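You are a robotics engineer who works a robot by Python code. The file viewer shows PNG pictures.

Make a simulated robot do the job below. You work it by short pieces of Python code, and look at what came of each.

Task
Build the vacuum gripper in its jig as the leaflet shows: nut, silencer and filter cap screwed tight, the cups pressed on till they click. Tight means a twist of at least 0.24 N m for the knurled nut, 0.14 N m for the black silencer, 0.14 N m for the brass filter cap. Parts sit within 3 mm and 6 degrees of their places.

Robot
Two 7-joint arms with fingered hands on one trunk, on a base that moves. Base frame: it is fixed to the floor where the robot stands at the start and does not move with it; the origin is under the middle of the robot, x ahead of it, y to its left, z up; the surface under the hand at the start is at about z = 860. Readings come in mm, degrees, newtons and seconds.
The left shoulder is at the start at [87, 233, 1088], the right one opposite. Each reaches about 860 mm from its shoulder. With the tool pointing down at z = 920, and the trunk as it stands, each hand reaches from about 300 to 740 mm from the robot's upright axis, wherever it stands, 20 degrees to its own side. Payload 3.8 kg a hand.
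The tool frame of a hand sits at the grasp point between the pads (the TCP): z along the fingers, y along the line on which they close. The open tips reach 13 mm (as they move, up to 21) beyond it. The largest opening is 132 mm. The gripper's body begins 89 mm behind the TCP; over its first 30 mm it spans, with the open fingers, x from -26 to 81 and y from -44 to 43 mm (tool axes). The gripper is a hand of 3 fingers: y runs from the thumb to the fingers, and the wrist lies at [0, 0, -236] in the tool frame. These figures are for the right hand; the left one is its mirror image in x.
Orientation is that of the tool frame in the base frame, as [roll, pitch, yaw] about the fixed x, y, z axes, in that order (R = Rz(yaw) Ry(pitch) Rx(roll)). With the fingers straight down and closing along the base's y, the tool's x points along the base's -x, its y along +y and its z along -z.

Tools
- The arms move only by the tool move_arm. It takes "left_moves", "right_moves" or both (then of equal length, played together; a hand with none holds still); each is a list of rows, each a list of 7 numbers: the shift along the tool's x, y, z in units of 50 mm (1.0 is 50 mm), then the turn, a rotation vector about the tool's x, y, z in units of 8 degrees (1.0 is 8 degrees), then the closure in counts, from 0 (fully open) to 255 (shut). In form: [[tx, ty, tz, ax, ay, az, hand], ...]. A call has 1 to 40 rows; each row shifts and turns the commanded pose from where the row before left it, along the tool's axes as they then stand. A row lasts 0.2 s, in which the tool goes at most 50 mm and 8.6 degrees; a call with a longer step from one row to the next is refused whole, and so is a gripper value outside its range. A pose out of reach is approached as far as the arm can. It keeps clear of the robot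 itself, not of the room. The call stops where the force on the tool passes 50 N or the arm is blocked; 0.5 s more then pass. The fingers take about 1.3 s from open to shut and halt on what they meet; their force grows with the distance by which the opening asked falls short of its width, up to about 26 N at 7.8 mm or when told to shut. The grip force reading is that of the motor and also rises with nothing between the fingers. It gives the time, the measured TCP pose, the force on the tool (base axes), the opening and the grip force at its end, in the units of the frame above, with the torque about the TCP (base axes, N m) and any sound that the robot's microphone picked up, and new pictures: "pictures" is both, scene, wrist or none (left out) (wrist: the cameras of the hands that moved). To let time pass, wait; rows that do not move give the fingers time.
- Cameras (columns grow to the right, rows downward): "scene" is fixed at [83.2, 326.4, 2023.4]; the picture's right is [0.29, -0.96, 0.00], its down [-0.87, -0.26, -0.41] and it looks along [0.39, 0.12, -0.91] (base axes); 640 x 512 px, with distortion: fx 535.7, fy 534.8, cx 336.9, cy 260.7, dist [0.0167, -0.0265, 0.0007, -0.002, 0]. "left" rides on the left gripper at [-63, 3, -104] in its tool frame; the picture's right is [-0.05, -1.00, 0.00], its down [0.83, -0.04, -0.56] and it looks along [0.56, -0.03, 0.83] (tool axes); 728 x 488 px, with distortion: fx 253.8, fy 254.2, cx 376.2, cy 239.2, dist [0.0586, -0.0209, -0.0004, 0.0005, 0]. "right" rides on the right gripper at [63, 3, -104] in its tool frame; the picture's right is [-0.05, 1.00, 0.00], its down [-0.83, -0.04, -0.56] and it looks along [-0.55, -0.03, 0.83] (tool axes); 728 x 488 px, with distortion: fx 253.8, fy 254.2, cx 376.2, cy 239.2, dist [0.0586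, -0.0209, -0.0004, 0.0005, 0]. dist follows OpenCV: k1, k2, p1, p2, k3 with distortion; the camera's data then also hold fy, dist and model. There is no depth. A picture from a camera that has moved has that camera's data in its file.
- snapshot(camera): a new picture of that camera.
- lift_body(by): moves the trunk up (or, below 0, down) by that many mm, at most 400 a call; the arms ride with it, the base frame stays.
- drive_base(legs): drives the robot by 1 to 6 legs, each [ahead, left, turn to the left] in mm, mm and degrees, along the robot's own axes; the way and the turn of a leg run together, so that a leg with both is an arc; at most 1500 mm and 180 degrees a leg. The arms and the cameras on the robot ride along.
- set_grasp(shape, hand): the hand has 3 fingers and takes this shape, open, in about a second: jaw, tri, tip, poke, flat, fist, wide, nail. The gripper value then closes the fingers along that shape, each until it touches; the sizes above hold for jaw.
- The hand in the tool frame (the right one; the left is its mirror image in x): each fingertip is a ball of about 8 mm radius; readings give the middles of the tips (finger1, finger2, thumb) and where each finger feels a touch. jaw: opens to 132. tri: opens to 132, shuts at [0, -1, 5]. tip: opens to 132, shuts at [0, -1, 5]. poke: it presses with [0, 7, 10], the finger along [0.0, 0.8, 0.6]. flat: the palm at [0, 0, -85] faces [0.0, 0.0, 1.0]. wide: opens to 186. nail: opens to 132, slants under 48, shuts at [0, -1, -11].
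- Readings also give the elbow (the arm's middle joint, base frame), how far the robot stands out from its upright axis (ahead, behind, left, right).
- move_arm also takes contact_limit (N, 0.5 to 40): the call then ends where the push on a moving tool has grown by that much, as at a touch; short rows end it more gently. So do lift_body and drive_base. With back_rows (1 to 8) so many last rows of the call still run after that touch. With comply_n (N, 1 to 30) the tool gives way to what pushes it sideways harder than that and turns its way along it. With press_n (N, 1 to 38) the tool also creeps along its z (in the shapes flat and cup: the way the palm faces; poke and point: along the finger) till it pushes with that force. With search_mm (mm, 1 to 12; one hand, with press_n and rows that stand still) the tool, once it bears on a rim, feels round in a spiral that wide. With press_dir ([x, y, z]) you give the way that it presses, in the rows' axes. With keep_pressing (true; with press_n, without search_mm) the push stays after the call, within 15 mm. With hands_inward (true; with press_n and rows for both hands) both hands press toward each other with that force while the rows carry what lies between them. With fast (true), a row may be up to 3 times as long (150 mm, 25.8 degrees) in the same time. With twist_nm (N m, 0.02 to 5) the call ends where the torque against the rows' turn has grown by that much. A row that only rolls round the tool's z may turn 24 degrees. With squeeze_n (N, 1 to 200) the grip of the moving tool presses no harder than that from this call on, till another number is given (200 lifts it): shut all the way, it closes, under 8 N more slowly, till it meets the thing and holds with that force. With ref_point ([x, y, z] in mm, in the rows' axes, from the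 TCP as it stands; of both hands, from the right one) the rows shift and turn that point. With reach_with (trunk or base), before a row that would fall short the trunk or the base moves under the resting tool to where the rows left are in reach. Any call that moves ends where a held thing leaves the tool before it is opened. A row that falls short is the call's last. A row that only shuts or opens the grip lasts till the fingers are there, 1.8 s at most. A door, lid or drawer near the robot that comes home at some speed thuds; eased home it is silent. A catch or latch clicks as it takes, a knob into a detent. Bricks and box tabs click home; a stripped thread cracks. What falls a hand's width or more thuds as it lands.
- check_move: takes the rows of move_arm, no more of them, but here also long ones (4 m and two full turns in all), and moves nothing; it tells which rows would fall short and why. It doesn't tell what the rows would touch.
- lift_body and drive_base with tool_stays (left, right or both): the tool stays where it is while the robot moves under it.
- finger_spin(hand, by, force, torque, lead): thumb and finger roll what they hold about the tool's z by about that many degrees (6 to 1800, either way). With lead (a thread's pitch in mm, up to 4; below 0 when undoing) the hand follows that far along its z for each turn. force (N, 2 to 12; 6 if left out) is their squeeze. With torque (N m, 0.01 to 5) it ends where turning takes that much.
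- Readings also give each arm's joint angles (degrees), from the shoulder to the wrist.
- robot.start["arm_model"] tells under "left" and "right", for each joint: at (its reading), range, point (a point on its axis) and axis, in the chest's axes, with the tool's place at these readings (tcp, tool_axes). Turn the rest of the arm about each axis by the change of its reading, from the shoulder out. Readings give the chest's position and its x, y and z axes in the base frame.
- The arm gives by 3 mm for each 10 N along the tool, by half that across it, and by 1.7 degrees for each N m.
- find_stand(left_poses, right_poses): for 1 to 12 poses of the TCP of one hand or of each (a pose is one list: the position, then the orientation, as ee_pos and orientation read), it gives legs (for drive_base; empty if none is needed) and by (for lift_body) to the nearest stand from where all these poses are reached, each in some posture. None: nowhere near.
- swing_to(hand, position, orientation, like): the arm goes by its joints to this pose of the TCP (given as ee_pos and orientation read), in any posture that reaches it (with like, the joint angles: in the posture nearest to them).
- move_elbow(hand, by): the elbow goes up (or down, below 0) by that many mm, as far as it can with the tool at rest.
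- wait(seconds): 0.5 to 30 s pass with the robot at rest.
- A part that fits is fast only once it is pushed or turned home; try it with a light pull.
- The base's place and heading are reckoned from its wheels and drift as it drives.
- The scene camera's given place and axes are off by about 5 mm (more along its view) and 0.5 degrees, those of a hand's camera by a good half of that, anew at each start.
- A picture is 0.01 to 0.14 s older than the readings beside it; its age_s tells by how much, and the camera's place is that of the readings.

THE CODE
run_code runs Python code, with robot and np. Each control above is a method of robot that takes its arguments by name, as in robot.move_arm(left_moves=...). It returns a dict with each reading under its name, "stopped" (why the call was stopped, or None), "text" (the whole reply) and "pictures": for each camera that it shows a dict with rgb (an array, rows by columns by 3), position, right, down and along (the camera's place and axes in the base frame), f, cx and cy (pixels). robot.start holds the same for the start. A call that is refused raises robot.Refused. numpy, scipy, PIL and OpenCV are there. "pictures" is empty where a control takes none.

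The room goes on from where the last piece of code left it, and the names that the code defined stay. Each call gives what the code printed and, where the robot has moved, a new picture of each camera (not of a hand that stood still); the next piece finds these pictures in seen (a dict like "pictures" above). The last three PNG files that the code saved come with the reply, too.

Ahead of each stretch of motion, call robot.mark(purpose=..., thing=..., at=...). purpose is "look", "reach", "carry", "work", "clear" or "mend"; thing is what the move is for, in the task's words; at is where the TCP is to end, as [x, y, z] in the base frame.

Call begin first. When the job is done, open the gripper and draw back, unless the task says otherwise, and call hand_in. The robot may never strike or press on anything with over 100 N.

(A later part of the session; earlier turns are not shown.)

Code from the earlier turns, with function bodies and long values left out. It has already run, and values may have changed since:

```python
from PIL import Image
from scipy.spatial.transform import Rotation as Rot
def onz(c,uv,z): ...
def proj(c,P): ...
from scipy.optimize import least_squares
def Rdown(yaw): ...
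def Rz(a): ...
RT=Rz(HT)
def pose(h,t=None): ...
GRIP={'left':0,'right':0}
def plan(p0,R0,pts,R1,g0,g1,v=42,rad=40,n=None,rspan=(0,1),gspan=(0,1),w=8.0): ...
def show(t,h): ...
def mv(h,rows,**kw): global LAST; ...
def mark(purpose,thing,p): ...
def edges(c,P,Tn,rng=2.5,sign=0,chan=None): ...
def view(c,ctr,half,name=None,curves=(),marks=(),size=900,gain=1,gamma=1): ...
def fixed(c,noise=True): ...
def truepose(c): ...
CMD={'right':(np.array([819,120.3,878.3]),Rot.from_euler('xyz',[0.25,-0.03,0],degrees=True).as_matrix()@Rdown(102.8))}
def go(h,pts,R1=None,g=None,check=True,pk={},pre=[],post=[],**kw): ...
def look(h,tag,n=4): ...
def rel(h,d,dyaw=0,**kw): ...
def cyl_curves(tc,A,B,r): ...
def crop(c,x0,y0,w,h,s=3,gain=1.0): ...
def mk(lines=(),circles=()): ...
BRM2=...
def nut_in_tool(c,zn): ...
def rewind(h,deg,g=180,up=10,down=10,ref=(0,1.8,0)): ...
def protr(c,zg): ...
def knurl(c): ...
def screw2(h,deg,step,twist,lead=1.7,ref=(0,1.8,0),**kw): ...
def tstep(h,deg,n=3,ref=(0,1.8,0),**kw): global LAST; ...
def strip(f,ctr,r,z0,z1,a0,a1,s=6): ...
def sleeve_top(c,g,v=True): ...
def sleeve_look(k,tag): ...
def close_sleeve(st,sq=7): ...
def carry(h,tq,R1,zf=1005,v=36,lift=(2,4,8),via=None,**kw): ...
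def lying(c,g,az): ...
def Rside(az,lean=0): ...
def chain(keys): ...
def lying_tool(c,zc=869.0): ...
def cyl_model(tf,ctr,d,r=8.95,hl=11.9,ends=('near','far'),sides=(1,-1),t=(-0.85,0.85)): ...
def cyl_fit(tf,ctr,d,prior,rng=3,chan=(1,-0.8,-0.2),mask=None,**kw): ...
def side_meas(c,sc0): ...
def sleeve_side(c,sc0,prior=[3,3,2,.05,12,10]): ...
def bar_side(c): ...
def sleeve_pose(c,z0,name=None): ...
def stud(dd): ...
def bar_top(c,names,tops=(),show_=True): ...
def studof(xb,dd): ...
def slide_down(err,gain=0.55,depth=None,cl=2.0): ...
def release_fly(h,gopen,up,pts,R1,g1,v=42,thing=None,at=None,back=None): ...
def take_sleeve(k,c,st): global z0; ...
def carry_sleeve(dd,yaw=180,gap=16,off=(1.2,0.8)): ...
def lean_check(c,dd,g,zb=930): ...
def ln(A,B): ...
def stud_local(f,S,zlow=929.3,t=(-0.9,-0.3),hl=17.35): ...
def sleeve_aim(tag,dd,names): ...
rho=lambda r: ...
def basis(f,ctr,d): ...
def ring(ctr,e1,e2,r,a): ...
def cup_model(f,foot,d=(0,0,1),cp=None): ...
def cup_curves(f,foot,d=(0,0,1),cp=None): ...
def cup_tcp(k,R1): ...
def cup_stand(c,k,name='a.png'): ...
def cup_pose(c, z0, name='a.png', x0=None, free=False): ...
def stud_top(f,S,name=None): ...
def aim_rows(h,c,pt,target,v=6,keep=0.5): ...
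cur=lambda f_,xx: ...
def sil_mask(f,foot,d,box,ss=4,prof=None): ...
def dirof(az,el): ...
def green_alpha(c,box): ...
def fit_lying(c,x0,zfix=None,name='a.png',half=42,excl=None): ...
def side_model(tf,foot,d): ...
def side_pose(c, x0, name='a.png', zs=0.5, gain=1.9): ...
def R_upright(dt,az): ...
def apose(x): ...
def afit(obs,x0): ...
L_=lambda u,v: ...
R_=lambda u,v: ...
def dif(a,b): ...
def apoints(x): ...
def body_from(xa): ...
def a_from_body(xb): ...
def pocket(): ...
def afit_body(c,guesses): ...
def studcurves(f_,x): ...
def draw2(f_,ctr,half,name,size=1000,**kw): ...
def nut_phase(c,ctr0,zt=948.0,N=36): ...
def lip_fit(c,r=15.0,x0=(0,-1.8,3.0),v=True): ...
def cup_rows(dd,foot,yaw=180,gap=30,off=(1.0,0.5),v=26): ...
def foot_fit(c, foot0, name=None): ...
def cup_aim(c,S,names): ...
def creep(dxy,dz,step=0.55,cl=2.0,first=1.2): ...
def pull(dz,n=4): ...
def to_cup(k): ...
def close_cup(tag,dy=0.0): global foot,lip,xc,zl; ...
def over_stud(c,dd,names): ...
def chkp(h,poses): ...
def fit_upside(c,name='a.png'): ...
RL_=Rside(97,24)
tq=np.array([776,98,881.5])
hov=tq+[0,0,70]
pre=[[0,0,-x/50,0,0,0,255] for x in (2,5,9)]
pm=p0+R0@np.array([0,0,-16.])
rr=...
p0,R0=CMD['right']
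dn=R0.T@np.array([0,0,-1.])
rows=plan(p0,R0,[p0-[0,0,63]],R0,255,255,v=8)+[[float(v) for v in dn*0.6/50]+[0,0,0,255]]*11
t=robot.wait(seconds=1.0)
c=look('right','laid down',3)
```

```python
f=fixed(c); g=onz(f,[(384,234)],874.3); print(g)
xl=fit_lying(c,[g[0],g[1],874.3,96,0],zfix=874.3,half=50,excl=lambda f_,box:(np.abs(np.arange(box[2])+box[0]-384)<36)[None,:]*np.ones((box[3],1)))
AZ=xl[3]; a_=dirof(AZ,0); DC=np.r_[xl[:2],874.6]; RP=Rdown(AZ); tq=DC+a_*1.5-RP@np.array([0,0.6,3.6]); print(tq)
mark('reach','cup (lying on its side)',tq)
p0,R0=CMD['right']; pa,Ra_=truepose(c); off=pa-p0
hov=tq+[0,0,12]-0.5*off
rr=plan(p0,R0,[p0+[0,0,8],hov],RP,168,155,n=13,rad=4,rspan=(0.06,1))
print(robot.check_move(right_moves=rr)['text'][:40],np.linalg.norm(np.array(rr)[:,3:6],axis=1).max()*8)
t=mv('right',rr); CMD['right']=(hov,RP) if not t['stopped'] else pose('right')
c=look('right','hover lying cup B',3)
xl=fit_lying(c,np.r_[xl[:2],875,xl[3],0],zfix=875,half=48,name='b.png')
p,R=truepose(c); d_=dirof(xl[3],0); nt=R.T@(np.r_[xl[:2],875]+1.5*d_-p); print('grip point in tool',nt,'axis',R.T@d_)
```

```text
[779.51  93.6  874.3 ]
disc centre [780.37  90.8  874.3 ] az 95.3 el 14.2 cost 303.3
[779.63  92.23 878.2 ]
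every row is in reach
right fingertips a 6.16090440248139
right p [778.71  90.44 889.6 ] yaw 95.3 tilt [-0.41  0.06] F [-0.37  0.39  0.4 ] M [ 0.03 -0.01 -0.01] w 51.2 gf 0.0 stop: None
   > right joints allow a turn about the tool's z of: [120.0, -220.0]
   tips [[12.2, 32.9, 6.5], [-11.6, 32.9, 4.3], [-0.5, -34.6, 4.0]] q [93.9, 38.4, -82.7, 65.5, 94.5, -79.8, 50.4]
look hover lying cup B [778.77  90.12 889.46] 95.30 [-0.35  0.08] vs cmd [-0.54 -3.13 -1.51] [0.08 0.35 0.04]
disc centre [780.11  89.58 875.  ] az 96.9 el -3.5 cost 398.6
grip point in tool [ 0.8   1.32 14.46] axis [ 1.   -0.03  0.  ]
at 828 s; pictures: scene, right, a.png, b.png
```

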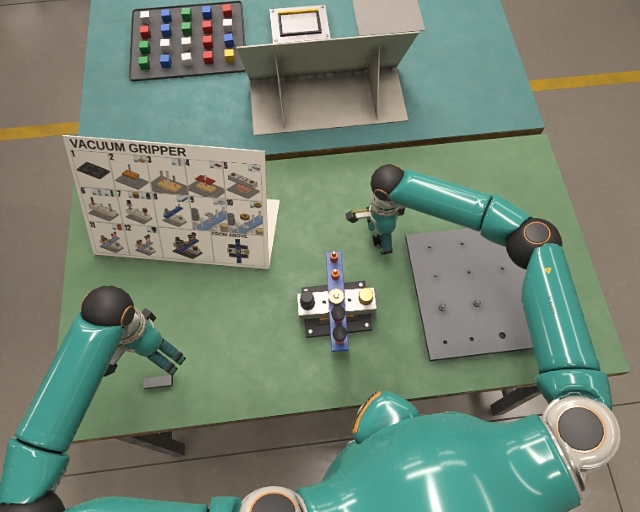

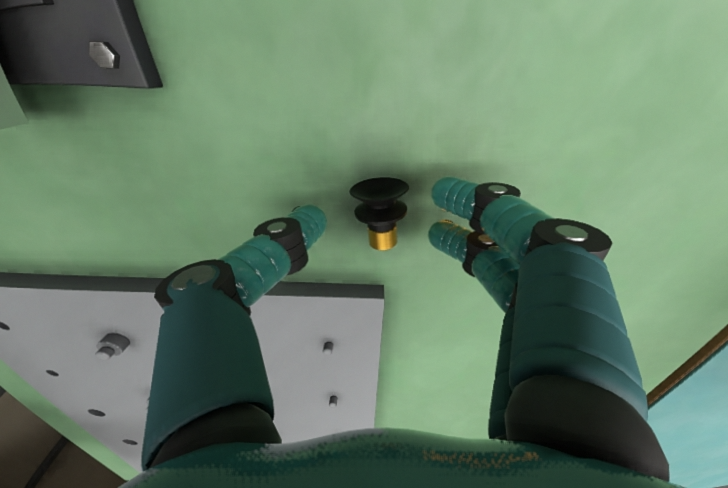

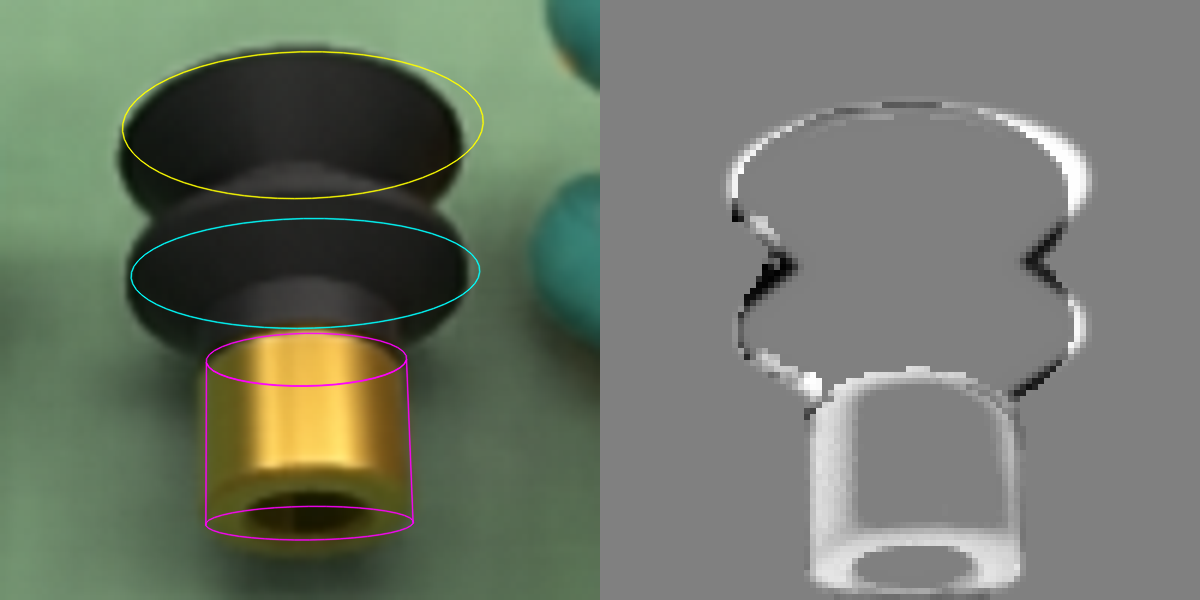

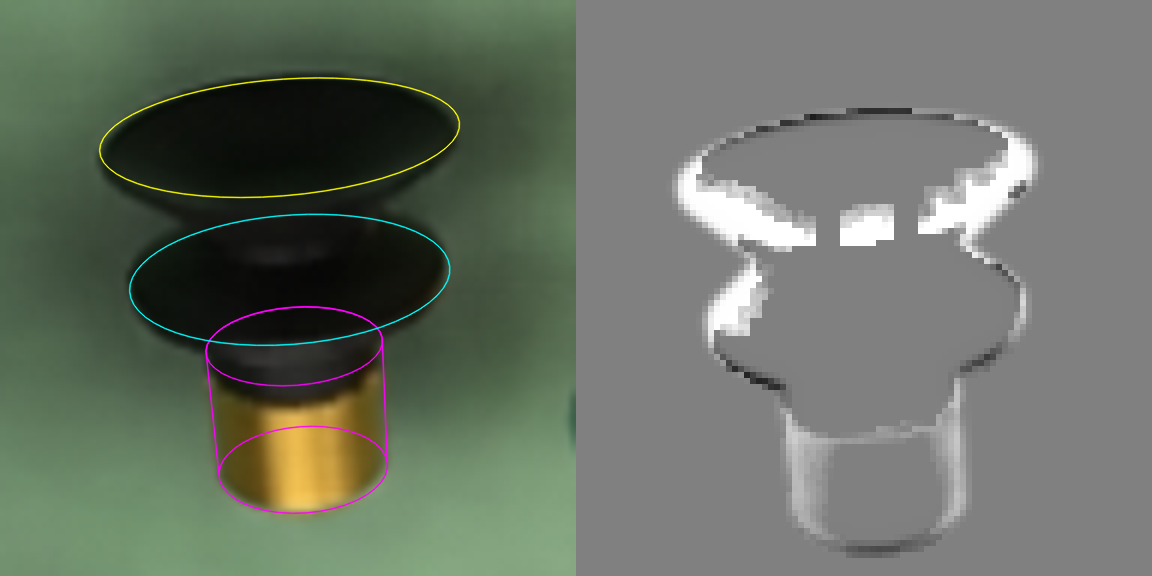

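```python
p0,R0=CMD['right']; d=R0@np.array([0.3,0.4,10.8])
t=go('right',[p0+d],g=168,pk=dict(v=4),contact_limit=2.5)
c=look('right','at lying cup B',3)
xs=side_pose(c,[-21,1.5,truepose(c)[0][2]-874.8,-2,0])
```

```text
right p [780.42  90.11 877.6 ] yaw 95.4 tilt [-0.42  0.16] F [-0.1   0.26 -0.6 ] M [ 0.04  0.01 -0.01] w 44.0 gf 0.1 stop: None
   > right joints allow a turn about the tool's z of: [120.0, -220.0]
   tips [[12.2, 30.1, 6.8], [-12.2, 30.5, 5.5], [-0.1, -31.4, 4.6]] q [92.8, 37.4, -82.8, 64.1, 93.9, -78.9, 49.8]
look at lying cup B [780.01  90.97 877.67] 95.38 [-0.38  0.22] vs cmd [ 0.32 -2.61 -2.5 ] [0.22 0.38 0.11]
at lying cup B foot [-22.07  -0.11   4.7 ] lip [10.71 -1.01  4.44] turn z -1.6 y -0.5 res [0.1, 0.27, 0.19, 0.1]
a.png origin (317, 172) scale 8
at 829 s; pictures: scene, right, a.png
```

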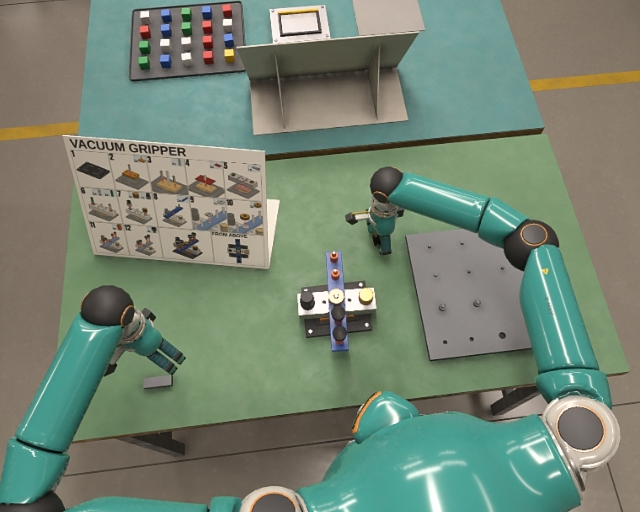

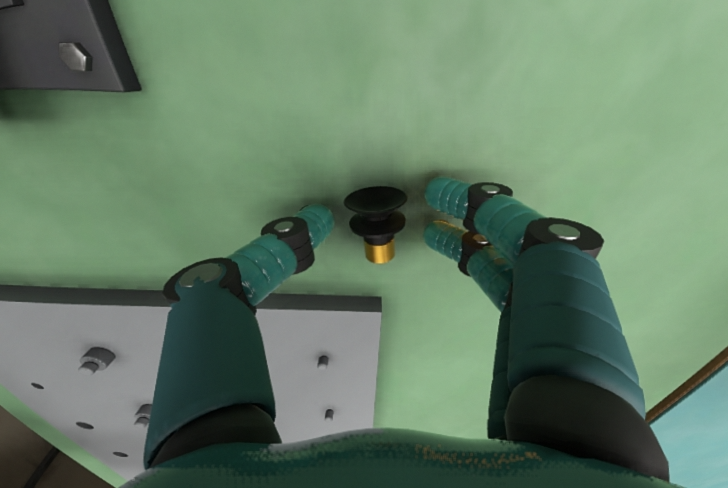

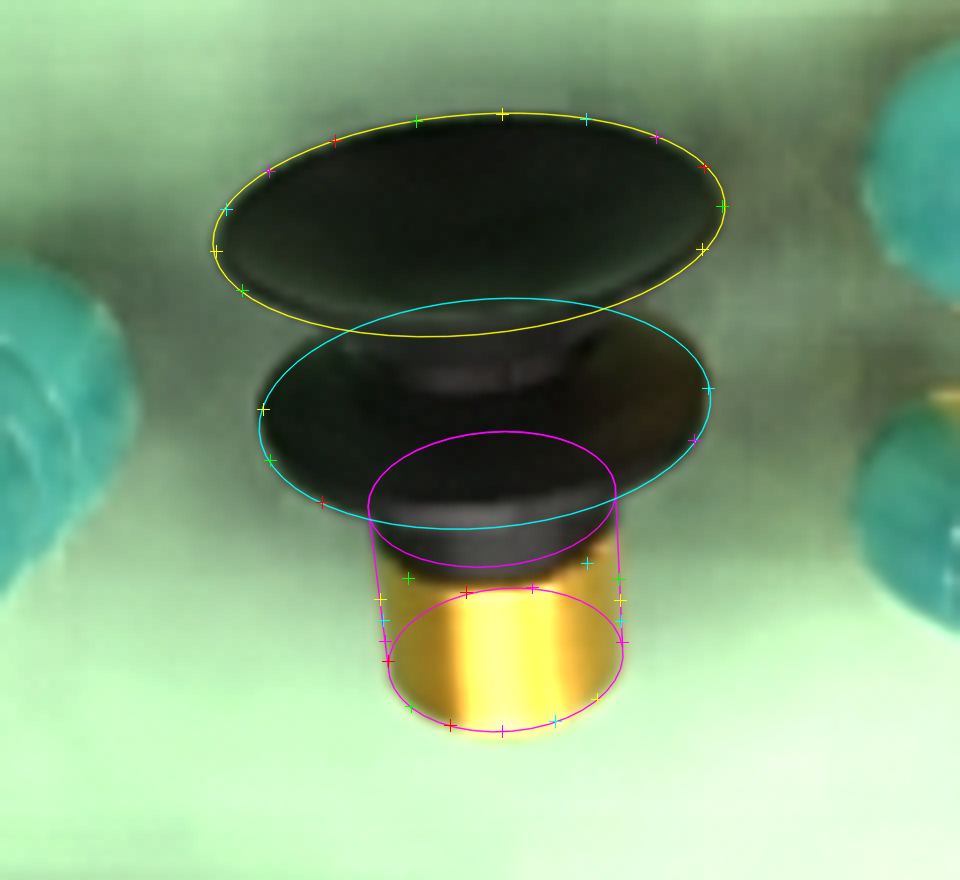

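```python
d=np.array([-0.6,-0.6,0.4]); t=mv('right',[list(d/50)+[0,0,0,185],[0,0,0,0,0,0,255],[0,0,0,0,0,0,255],[0,0,0,0,0,0,255]],squeeze_n=4); CMD['right']=(CMD['right'][0]+CMD['right'][1]@d,CMD['right'][1])
c=look('right','lying cup gripped B',3)
xs=side_pose(c,[-21.5,2,4.0,-5,0],zs=1.0)
```

```text
right p [779.79  91.38 877.1 ] yaw 95.3 tilt [-0.32  0.17] F [ 0.19 -0.31  0.2 ] M [ 0.01  0.01 -0.02] w 23.8 gf 2.4 stop: None
   > right_touch: [-, [-9.4, 8.7, 4.9], [-0.7, -16.5, 4.7]]
   > right joints allow a turn about the tool's z of: [120.0, -220.0]
   tips [[11.9, 20.0, 4.9], [-12.2, 12.9, 6.0], [-0.8, -23.6, 3.4]] q [92.8, 37.6, -82.8, 64.4, 93.9, -78.9, 49.8]
look lying cup gripped B [779.84  90.91 878.11] 95.27 [-0.32  0.19] vs cmd [ 0.7  -2.02 -1.67] [0.19 0.32 0.01]
lying cup gripped B foot [-21.06  -0.29   4.26] lip [11.7  -1.96  3.96] turn z -2.9 y -0.5 res [0.11, 0.19, 0.19, 0.1]
a.png origin (316, 171) scale 8
at 831 s; pictures: scene, right, a.png
```

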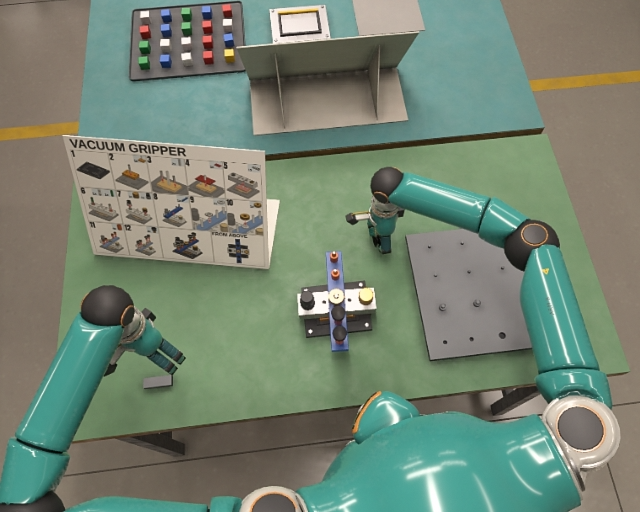

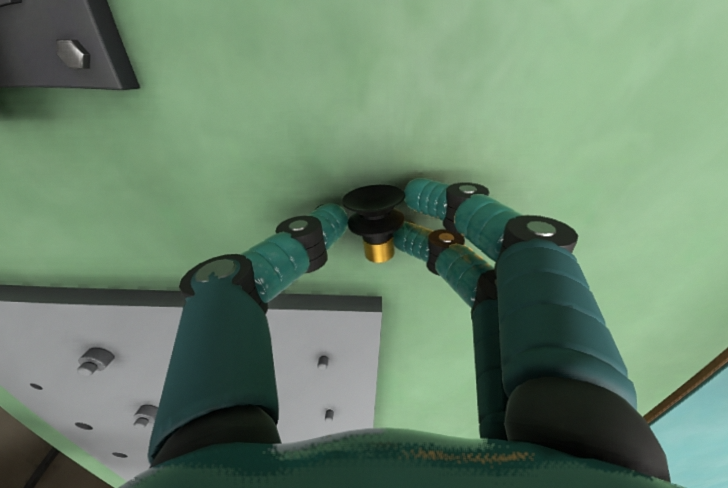

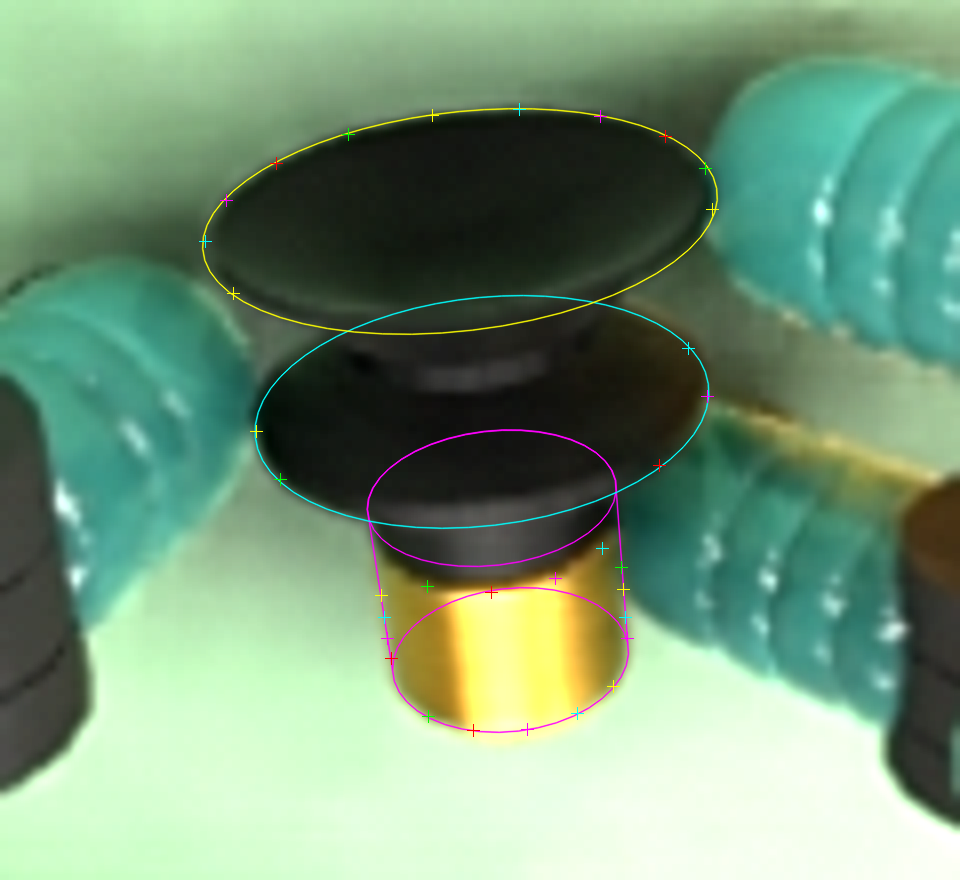

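```python
t=robot.wait(seconds=0.8); LAST=t; show(t,'right')
c=look('right','lying cup gripped B2',2); xs=side_pose(c,xs,zs=1.0)
```

```text
right p [779.69  91.42 877.  ] yaw 95.3 tilt [-0.32  0.17] F [-0.72  0.1   0.3 ] M [ 0.01 -0.01  0.03] w 23.8 gf 3.4 stop: None
   > right_touch: [[11.2, 11.6, 5.4], [-10.0, 8.3, 3.8], [-0.1, -15.3, 4.3]]
   tips [[12.3, 19.1, 4.8], [-12.2, 12.8, 5.3], [0.5, -23.2, 4.0]] q [92.8, 37.6, -82.8, 64.4, 93.9, -78.9, 49.8]
look lying cup gripped B2 [779.74  90.95 877.96] 95.28 [-0.33  0.19] vs cmd [ 0.6  -1.98 -1.82] [0.19 0.33 0.01]
lying cup gripped B2 foot [-21.06  -0.67   4.18] lip [11.7  -2.2   3.88] turn z -2.7 y -0.5 res [0.19, 0.19, 0.26, 0.17]
a.png origin (316, 171) scale 8
at 831 s; pictures: scene, a.png
```

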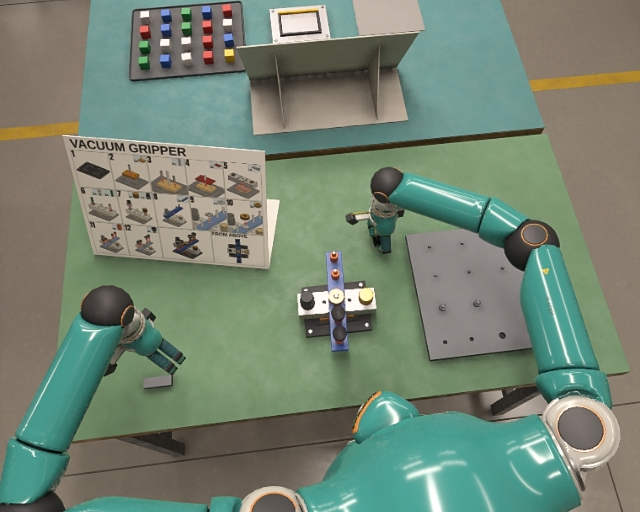

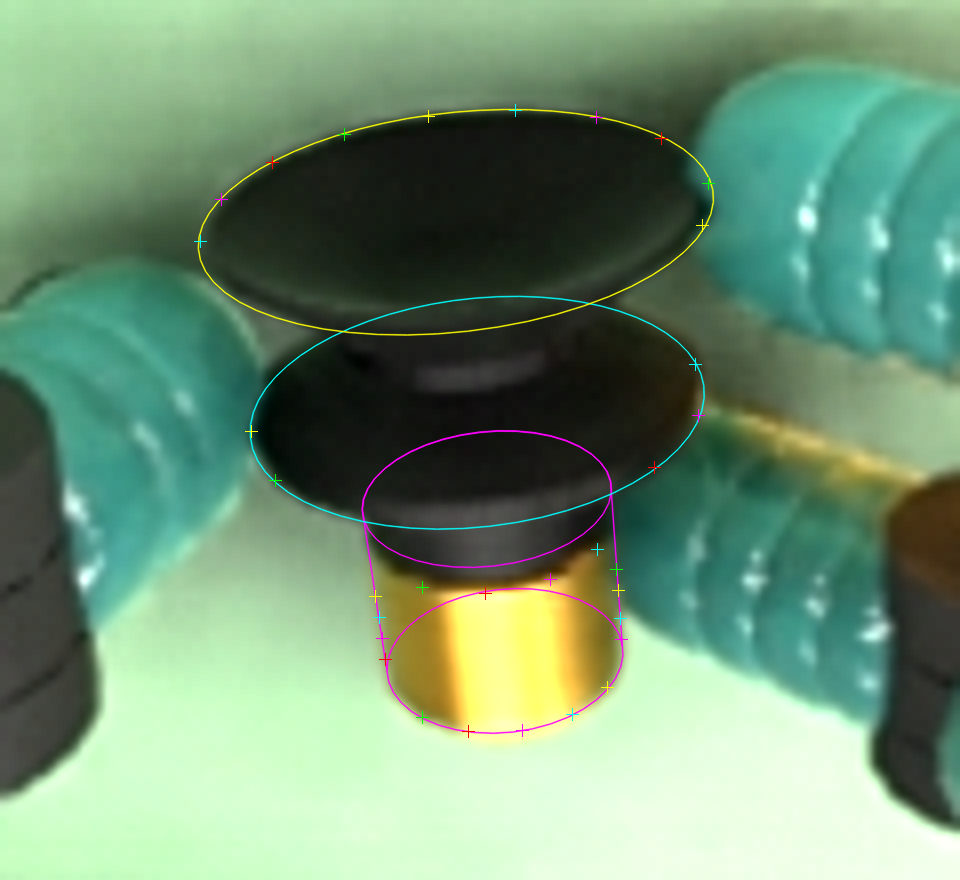

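```python
ft=xs[:3].copy(); dt=dirof(xs[3],xs[4]); R1=R_upright(dt,95)
SX=np.array([716.1,207.5,964.]); tq=SX+[0,0,22]-R1@ft; mark('carry','cup',tq-[0,0,33])
p0,R0=CMD['right']
pre=[[0,0,-x/50,0,0,0,255] for x in (2,5,9)]; pm=p0+R0@np.array([0,0,-16.])
rr=pre+plan(pm,R0,[pm+[-4,4,50],np.array([742,140,1012.]),tq+[0,1,0.8]],R1,255,255,v=20,rad=40,rspan=(0.06,0.97),w=6.8)
print(len(rr),robot.check_move(right_moves=rr)['text'][:30])
t=mv('right',rr); CMD['right']=(tq+[0,1,0.8],R1) if not t['stopped'] else pose('right')
print('elbow',RT.T@np.array(t['right_elbow']))
c=look('right','cup0 side over B',3); xs2=side_pose(c,xs,zs=0.5,gain=1.5,name='b.png')
f=fixed(c); view(f,SX-[0,0,5],(110,60),'a.png',curves=[cyl_curves(f,S_-[0,0,10.8],S_,4) for S_ in (SX,np.array([673.1,209.8,964]))],size=1100);
```

```text
20 every row is in reach
right fi
right p [ 717.76  202.68 1006.1 ] yaw 10.4 tilt [-4.91 85.09] F [-0.06 -0.63 -0.4 ] M [0.04 0.01 0.03] w 23.6 gf 2.6 stop: None
   > right_touch: [[11.1, 12.3, 4.2], [-9.3, 8.3, 4.4], [0.0, -15.7, 3.7]]
   > right joints allow a turn about the tool's z of: [170.0, -190.0]
   tips [[12.3, 19.1, 4.8], [-12.2, 12.8, 5.3], [0.5, -23.2, 4.0]] q [52.2, 39.6, -36.9, 80.6, 140.2, -49.8, 9.2]
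elbow [ 510.3  -227.47  998.2 ]
look cup0 side over B [ 717.96  202.87 1005.77] 10.84 [-4.85 85.14] vs cmd [-0.13 -1.8  -2.08] [ 0.26 -0.03 -0.16]
cup0 side over B foot [-20.8   -0.75   3.89] lip [11.97 -2.25  3.92] turn z -2.6 y 0.1 res [0.09, 0.56, 0.1, 0.1]
b.png origin (315, 170) scale 8
a.png origin (273, 226) scale 5
at 836 s; pictures: scene, right, b.png, a.png
```

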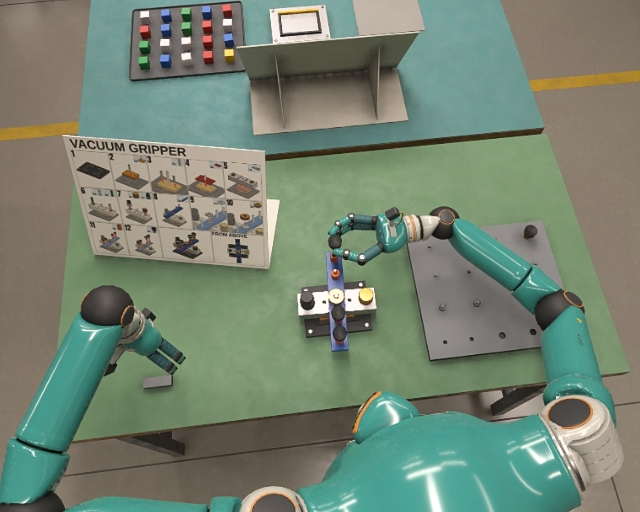

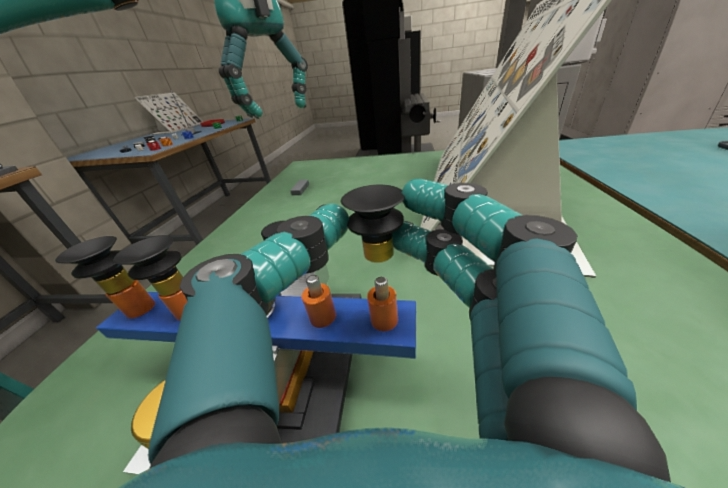

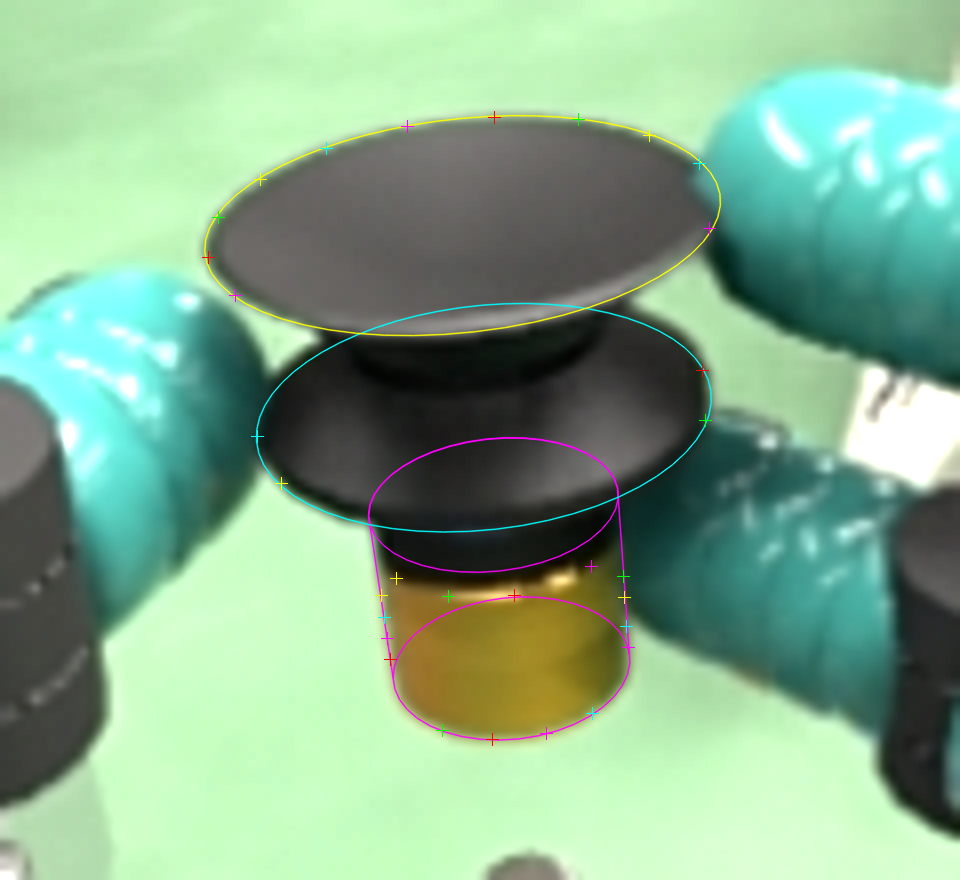

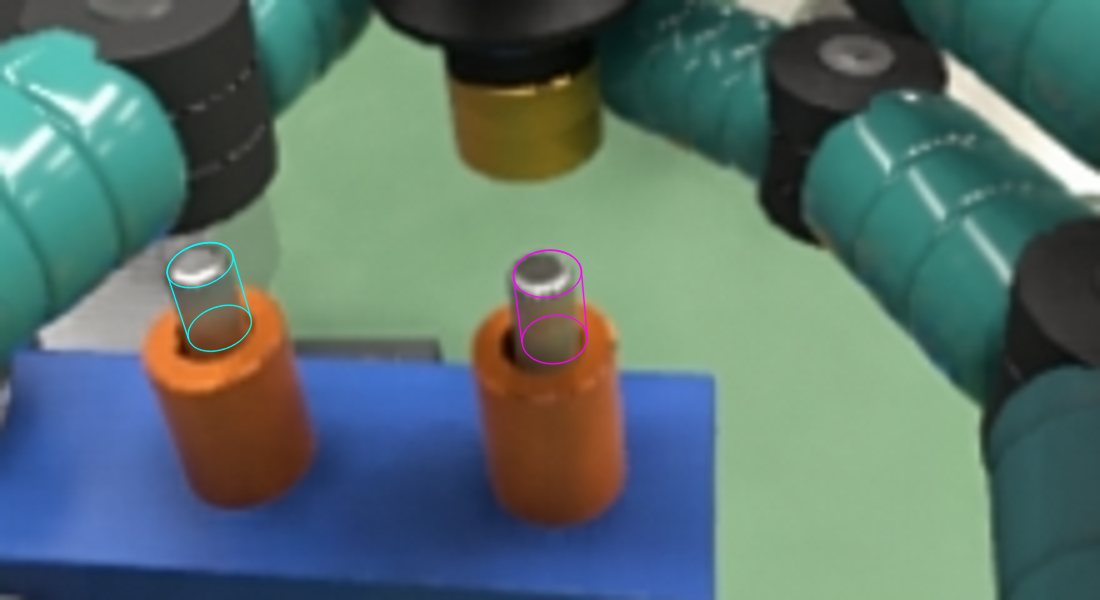

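```python
def side_target(c,x0=None,name='a.png',outer=True):
    f=fixed(c); x=np.zeros(3) if x0 is None else x0.copy(); Rb=Rz(-3.2); S0=np.array([716.1,207.5,964.])
    Pl,Tl=mk(lines=[((-55,18,-35.2),(-52,18,-35.2),3),((-30,18,-35.2),(-13,18,-35.2),8),((13,18,-35.2),(17,18,-35.2),4),((-55,-18,-46.2),(17,-18,-46.2),20)])
    def mod(x):
        S=S0+x; Si=S+Rb@[-42.9,0,0]; A=cyl_model(f,Si-[0,0,5.6],[0,0,1],r=3.95,hl=4.9,ends=('near',),t=(-0.1,0.7)); B=cyl_model(f,S-[0,0,5.6],[0,0,1],r=3.95,hl=4.9,ends=('near',) if outer else (),t=(-0.1,0.7) if outer else (-0.5,0.1))
        return np.vstack([A[0],B[0],Pl@Rb.T+S]),np.vstack([A[1],B[1],Tl@Rb.T]),np.r_[[0]*len(A[0]),[1]*len(B[0]),[2]*len(Pl)]
    for it in range(5):
        P,Tn,lab=mod(x); e,s_,n=edges(f,P,Tn,3 if it<2 else 1.3); ok=np.zeros(len(P),bool)
        for k in range(3): ok|=(lab==k)&(s_>0.2*np.percentile(s_[lab==k],70))
        s=least_squares(lambda y:np.r_[rho(((proj(f,mod(y)[0])-e)*n).sum(1)[ok]),y/1.5*.3],x); x=s.x
    r=np.abs(s.fun[:ok.sum()]); S=S0+x; p,R=truepose(c); fw=p+R@ft; dw=R@dt
    print('stud',np.round(S,2),'res',[round(float(np.median(r[lab[ok]==k])),2) for k in range(3)],'foot',np.round(fw,2),'err',np.round(S-fw,2),'lean',np.round(np.degrees(dw[:2]),1))
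    view(f,S-[0,0,8]+[-15,0,0],(100,75),name,curves=[cyl_curves(f,S-[0,0,10.8],S,4),cyl_curves(f,fw,fw+11*dw,8)],marks=list(P[ok][::2]),size=1200)
    return S,S-fw,x
ft=0.5*(xs[:3]+xs2[:3]); dt=dirof(0.5*(xs[3]+xs2[3]),0.5*(xs[4]+xs2[4]))
S,err,xo=side_target(c)
```

```text
stud [715.15 207.77 963.37] res [0.1, 0.14, 0.19] foot [715.97 206.65 984.87] err [ -0.81   1.12 -21.51] lean [-0.  0.]
a.png origin (257, 216) scale 6
at 836 s; pictures: a.png
```

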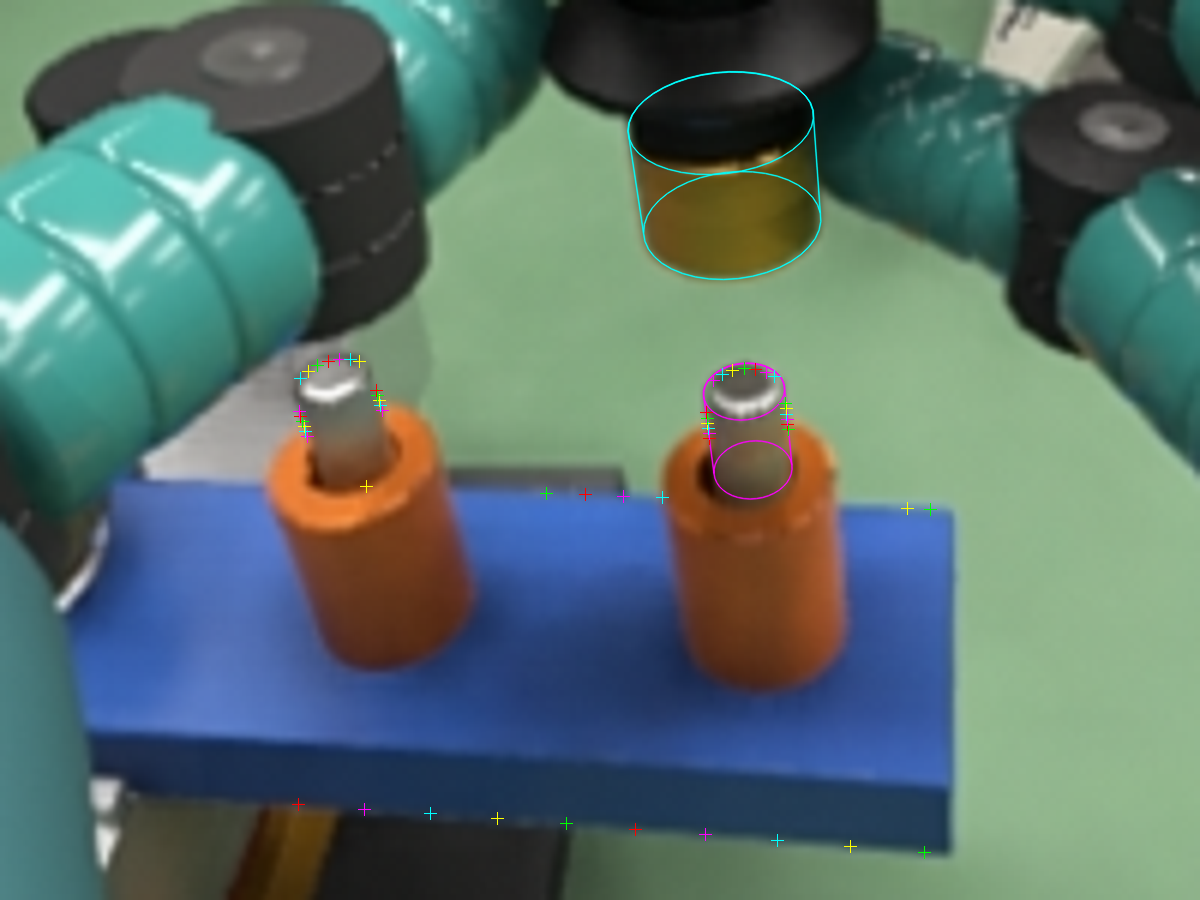

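```python
import inspect
print(pose('right'))
print(GRIP)
```

```text
(array([ 717.76,  202.68, 1006.1 ]), array([[ 0.04,  1.  , -0.09],
       [ 0.01,  0.09,  1.  ],
       [ 1.  , -0.05, -0.  ]]))
{'left': 120.0, 'right': 255.0}
at 836 s; pictures: none, as the robot has not moved
```

```python
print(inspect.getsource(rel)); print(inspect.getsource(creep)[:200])
print(err, xo, ft, dt)
p=CMD['right'][0]
mark('carry','cup',p+np.r_[err[:2],err[2]-11])
t=rel('right', np.r_[err[:2]*0.8, err[2]+4], pk=dict(v=5), contact_limit=2)
c=look('right','fo1',4)
S,err,xo=side_target(c,xo)
```

```text
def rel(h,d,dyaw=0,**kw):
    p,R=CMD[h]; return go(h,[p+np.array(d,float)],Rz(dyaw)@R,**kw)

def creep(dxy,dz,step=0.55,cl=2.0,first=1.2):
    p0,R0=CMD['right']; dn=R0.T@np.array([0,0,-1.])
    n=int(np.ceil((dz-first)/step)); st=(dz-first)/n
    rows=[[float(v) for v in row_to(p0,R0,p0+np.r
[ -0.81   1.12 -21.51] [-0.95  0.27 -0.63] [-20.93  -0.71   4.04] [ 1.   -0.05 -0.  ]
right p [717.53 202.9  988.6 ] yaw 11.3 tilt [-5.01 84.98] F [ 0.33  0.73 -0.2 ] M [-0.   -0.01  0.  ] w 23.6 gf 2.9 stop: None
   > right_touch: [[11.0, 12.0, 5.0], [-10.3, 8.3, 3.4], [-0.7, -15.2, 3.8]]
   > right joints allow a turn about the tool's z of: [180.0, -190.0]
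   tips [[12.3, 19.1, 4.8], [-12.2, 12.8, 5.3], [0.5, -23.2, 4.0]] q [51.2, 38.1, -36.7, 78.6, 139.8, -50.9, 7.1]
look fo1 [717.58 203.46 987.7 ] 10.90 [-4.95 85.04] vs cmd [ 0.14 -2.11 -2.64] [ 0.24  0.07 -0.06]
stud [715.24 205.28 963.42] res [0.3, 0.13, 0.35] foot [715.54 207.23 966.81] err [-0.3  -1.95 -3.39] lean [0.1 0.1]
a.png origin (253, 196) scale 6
at 837 s; pictures: scene, right, a.png
```

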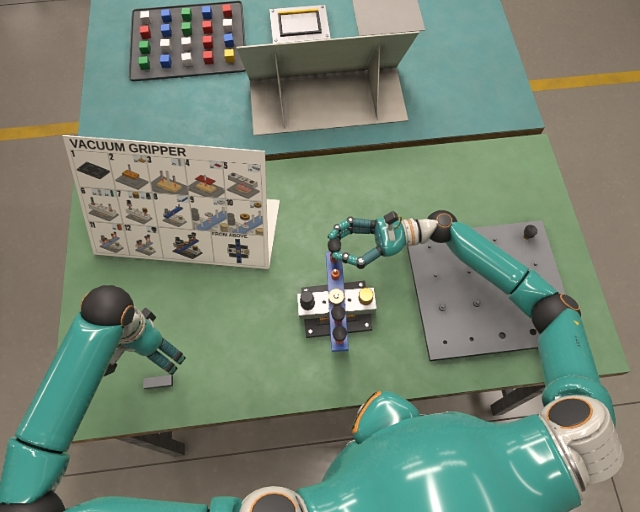

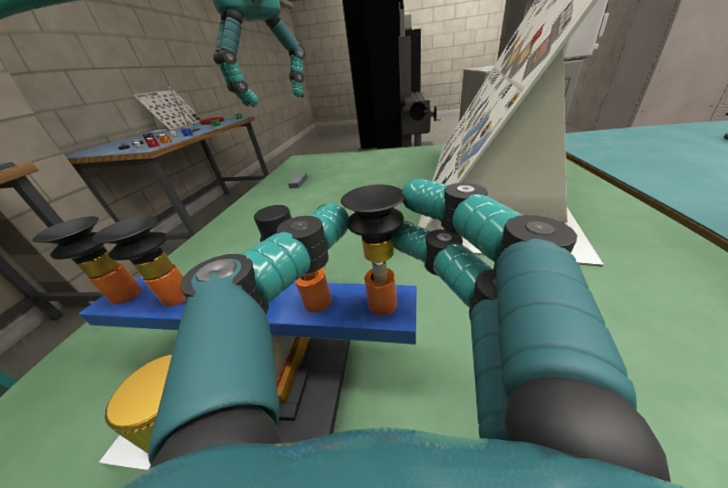

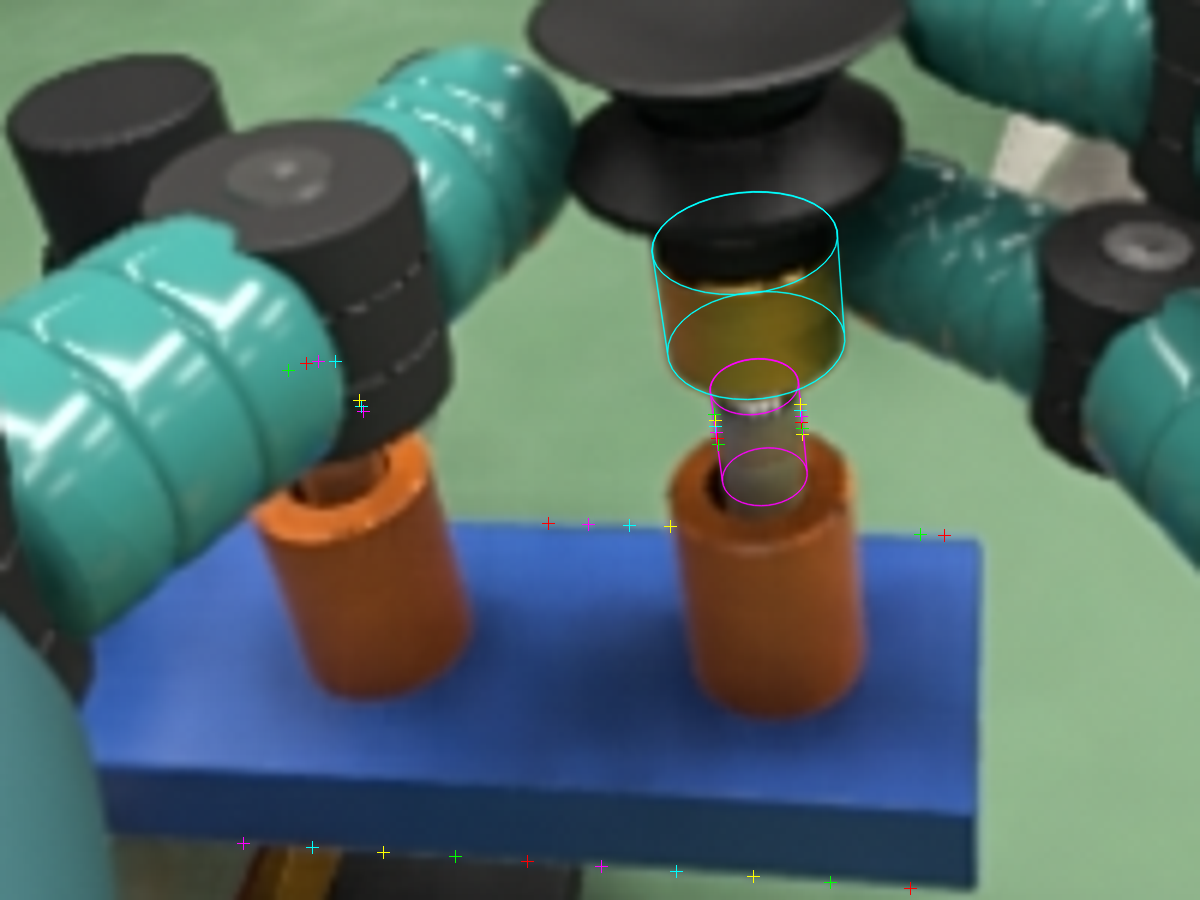

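```python
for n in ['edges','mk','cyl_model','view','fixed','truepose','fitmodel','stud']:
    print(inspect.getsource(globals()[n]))
print(type(BRM2), [np.array(a).shape for a in BRM2]); P=BRM2[0]; print(P.min(0),P.max(0)); print(np.unique(np.round(P[:,1],1))[[0,1,-2,-1]], np.unique(np.round(P[:,2],1)))
```

```text
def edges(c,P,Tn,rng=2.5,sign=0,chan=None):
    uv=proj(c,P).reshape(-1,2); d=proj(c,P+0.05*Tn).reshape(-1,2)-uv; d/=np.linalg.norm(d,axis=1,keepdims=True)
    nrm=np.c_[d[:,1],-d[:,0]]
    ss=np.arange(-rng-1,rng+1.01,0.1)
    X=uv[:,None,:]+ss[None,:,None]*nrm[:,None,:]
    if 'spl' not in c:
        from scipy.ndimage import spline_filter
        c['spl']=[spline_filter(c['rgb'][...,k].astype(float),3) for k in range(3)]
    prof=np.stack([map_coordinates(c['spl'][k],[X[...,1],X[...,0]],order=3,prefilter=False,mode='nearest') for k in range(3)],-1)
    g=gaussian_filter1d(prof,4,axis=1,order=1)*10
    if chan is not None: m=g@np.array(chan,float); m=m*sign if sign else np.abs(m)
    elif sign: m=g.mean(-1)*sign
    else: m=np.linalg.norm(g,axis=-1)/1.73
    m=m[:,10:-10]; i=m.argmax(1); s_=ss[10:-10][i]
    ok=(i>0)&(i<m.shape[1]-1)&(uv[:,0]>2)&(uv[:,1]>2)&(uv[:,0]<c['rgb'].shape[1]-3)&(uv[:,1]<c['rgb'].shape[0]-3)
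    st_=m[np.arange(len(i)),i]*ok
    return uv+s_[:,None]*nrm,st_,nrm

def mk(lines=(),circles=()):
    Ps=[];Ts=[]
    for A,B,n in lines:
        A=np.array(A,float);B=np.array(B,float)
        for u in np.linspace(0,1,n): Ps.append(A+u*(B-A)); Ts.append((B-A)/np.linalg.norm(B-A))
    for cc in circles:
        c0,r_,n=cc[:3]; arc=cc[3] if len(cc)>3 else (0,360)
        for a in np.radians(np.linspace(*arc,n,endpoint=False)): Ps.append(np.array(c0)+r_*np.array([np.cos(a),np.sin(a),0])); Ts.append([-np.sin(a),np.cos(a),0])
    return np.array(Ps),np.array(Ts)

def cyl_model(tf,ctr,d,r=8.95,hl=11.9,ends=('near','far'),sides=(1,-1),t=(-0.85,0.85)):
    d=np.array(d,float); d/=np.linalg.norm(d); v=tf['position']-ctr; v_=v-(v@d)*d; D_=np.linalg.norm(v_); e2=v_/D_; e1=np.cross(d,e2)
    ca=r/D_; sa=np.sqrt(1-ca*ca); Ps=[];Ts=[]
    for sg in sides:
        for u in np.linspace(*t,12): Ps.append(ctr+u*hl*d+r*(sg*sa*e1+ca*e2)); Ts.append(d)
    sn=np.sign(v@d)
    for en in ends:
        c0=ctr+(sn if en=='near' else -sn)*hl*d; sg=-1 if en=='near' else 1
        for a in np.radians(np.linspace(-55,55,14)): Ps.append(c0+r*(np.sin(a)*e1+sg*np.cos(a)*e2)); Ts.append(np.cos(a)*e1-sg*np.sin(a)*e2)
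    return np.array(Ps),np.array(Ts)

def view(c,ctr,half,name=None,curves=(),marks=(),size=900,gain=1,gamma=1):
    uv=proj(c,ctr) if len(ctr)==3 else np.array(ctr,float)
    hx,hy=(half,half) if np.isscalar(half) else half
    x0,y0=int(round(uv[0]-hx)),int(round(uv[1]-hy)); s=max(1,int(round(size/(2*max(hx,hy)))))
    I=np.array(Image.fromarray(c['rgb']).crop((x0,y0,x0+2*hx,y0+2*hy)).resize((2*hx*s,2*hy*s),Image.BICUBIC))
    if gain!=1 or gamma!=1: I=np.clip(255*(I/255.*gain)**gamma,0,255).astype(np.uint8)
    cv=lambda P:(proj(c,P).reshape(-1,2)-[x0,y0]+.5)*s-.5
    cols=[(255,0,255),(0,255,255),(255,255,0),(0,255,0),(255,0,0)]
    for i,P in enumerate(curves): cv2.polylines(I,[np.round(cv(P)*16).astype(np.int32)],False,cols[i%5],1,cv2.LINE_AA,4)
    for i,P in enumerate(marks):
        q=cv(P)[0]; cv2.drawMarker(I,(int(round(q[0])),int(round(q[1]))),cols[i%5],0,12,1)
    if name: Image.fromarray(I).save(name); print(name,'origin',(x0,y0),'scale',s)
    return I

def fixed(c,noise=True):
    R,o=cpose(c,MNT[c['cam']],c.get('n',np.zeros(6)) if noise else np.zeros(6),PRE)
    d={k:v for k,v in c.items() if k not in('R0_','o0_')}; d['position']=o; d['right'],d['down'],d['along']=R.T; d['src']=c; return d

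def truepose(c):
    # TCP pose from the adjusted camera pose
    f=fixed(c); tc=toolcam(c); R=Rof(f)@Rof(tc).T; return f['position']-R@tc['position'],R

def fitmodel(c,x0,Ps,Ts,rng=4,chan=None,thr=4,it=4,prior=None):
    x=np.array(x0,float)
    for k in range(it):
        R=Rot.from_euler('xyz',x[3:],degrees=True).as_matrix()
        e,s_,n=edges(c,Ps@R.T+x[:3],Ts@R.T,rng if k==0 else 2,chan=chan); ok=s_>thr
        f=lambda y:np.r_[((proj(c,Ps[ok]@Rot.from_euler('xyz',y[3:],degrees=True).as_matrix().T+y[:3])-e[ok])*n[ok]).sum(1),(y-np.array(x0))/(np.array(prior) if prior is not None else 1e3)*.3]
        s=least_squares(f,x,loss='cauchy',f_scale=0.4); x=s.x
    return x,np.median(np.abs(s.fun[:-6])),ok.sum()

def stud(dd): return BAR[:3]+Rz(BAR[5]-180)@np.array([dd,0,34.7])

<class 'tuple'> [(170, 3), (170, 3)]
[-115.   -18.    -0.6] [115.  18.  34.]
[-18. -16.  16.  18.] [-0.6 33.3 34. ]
at 837 s; pictures: none, as the robot has not moved
```

```python
def side2(c,x0,name='a.png',th0=10.0,inner=False,vis=(-0.5,0.1),prior_ang=0.3):
    f=fixed(c); S0=np.array([715.15,207.77,963.37]); x=np.array(x0,float)
    def mod(x):
        S=S0+x[:3]; Rb=Rz(-3.2+x[3])@Rot.from_euler('xy',x[5:7],degrees=True).as_matrix(); th=x[4]; zt=-34.6
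        segs=[((-30,18,zt),(-12,18,zt),10),((13,18,zt),(17,18,zt),4),((-50,-18,zt),(17,-18,zt),20),((-50,-18,zt-th),(17,-18,zt-th),20),((19,-15,zt),(19,15,zt),10),((19,-18,zt-2),(19,-18,zt-8),5)]
        Ps=[];Ts=[];L=[]
        for k,s in enumerate(segs):
            P,Tn=mk(lines=[s]); Ps.append(P@Rb.T+S); Ts.append(Tn@Rb.T); L+=[k]*len(P)
        if vis is not None:
            B=cyl_model(f,S-Rb@[0,0,5.6],Rb[:,2],r=3.95,hl=4.9,ends=(),t=vis); Ps.append(B[0]);Ts.append(B[1]);L+=[6]*len(B[0])
        return np.vstack(Ps),np.vstack(Ts),np.array(L)
    for it in range(6):
        P,Tn,lab=mod(x); e,s_,n=edges(f,P,Tn,3 if it<2 else 1.3); ok=np.zeros(len(P),bool)
        for k in set(lab): ok|=(lab==k)&(s_>0.3*np.percentile(s_[lab==k],70))
        s=least_squares(lambda y:np.r_[rho(((proj(f,mod(y)[0])-e)*n).sum(1)[ok]),y[:3]/3*.3,y[3]/1*.3,(y[4]-th0)/0.5*.3,y[5:7]/prior_ang*.3],x); x=s.x
    r=s.fun[:ok.sum()]; S=S0+x[:3]; p,R=truepose(c); fw=p+R@ft
    J=s.jac; sd=np.sqrt(np.diag(np.linalg.inv(J.T@J)))*0.3
    print('x',np.round(x,2),'sd',np.round(sd,2)); print('stud',np.round(S,2),'res',[round(float(np.median(r[lab[ok]==k])),2) for k in sorted(set(lab[ok]))],'foot',np.round(fw,2),'err',np.round(S-fw,2))
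    view(f,S-[0,0,18]+[-15,0,0],(100,75),name,curves=[cyl_curves(f,S-[0,0,10.8],S,4),cyl_curves(f,fw,fw+11*(R@dt),8)],marks=list(P[ok][::2]),size=1200)
    return S,S-fw,x
S,err2,x2=side2(c,[0,0,0,0,10,0,0])
```

```text
x [ 0.04 -2.09 -0.12 -0.77 11.   -0.72 -1.15] sd [0.08 0.36 0.55 0.14 0.16 0.27 0.16]
stud [715.19 205.68 963.25] res [0.26, 0.51, -0.11, 0.08, 0.09, -0.18, -0.1] foot [715.54 207.23 966.81] err [-0.36 -1.55 -3.56]
a.png origin (256, 209) scale 6
at 837 s; pictures: a.png
```

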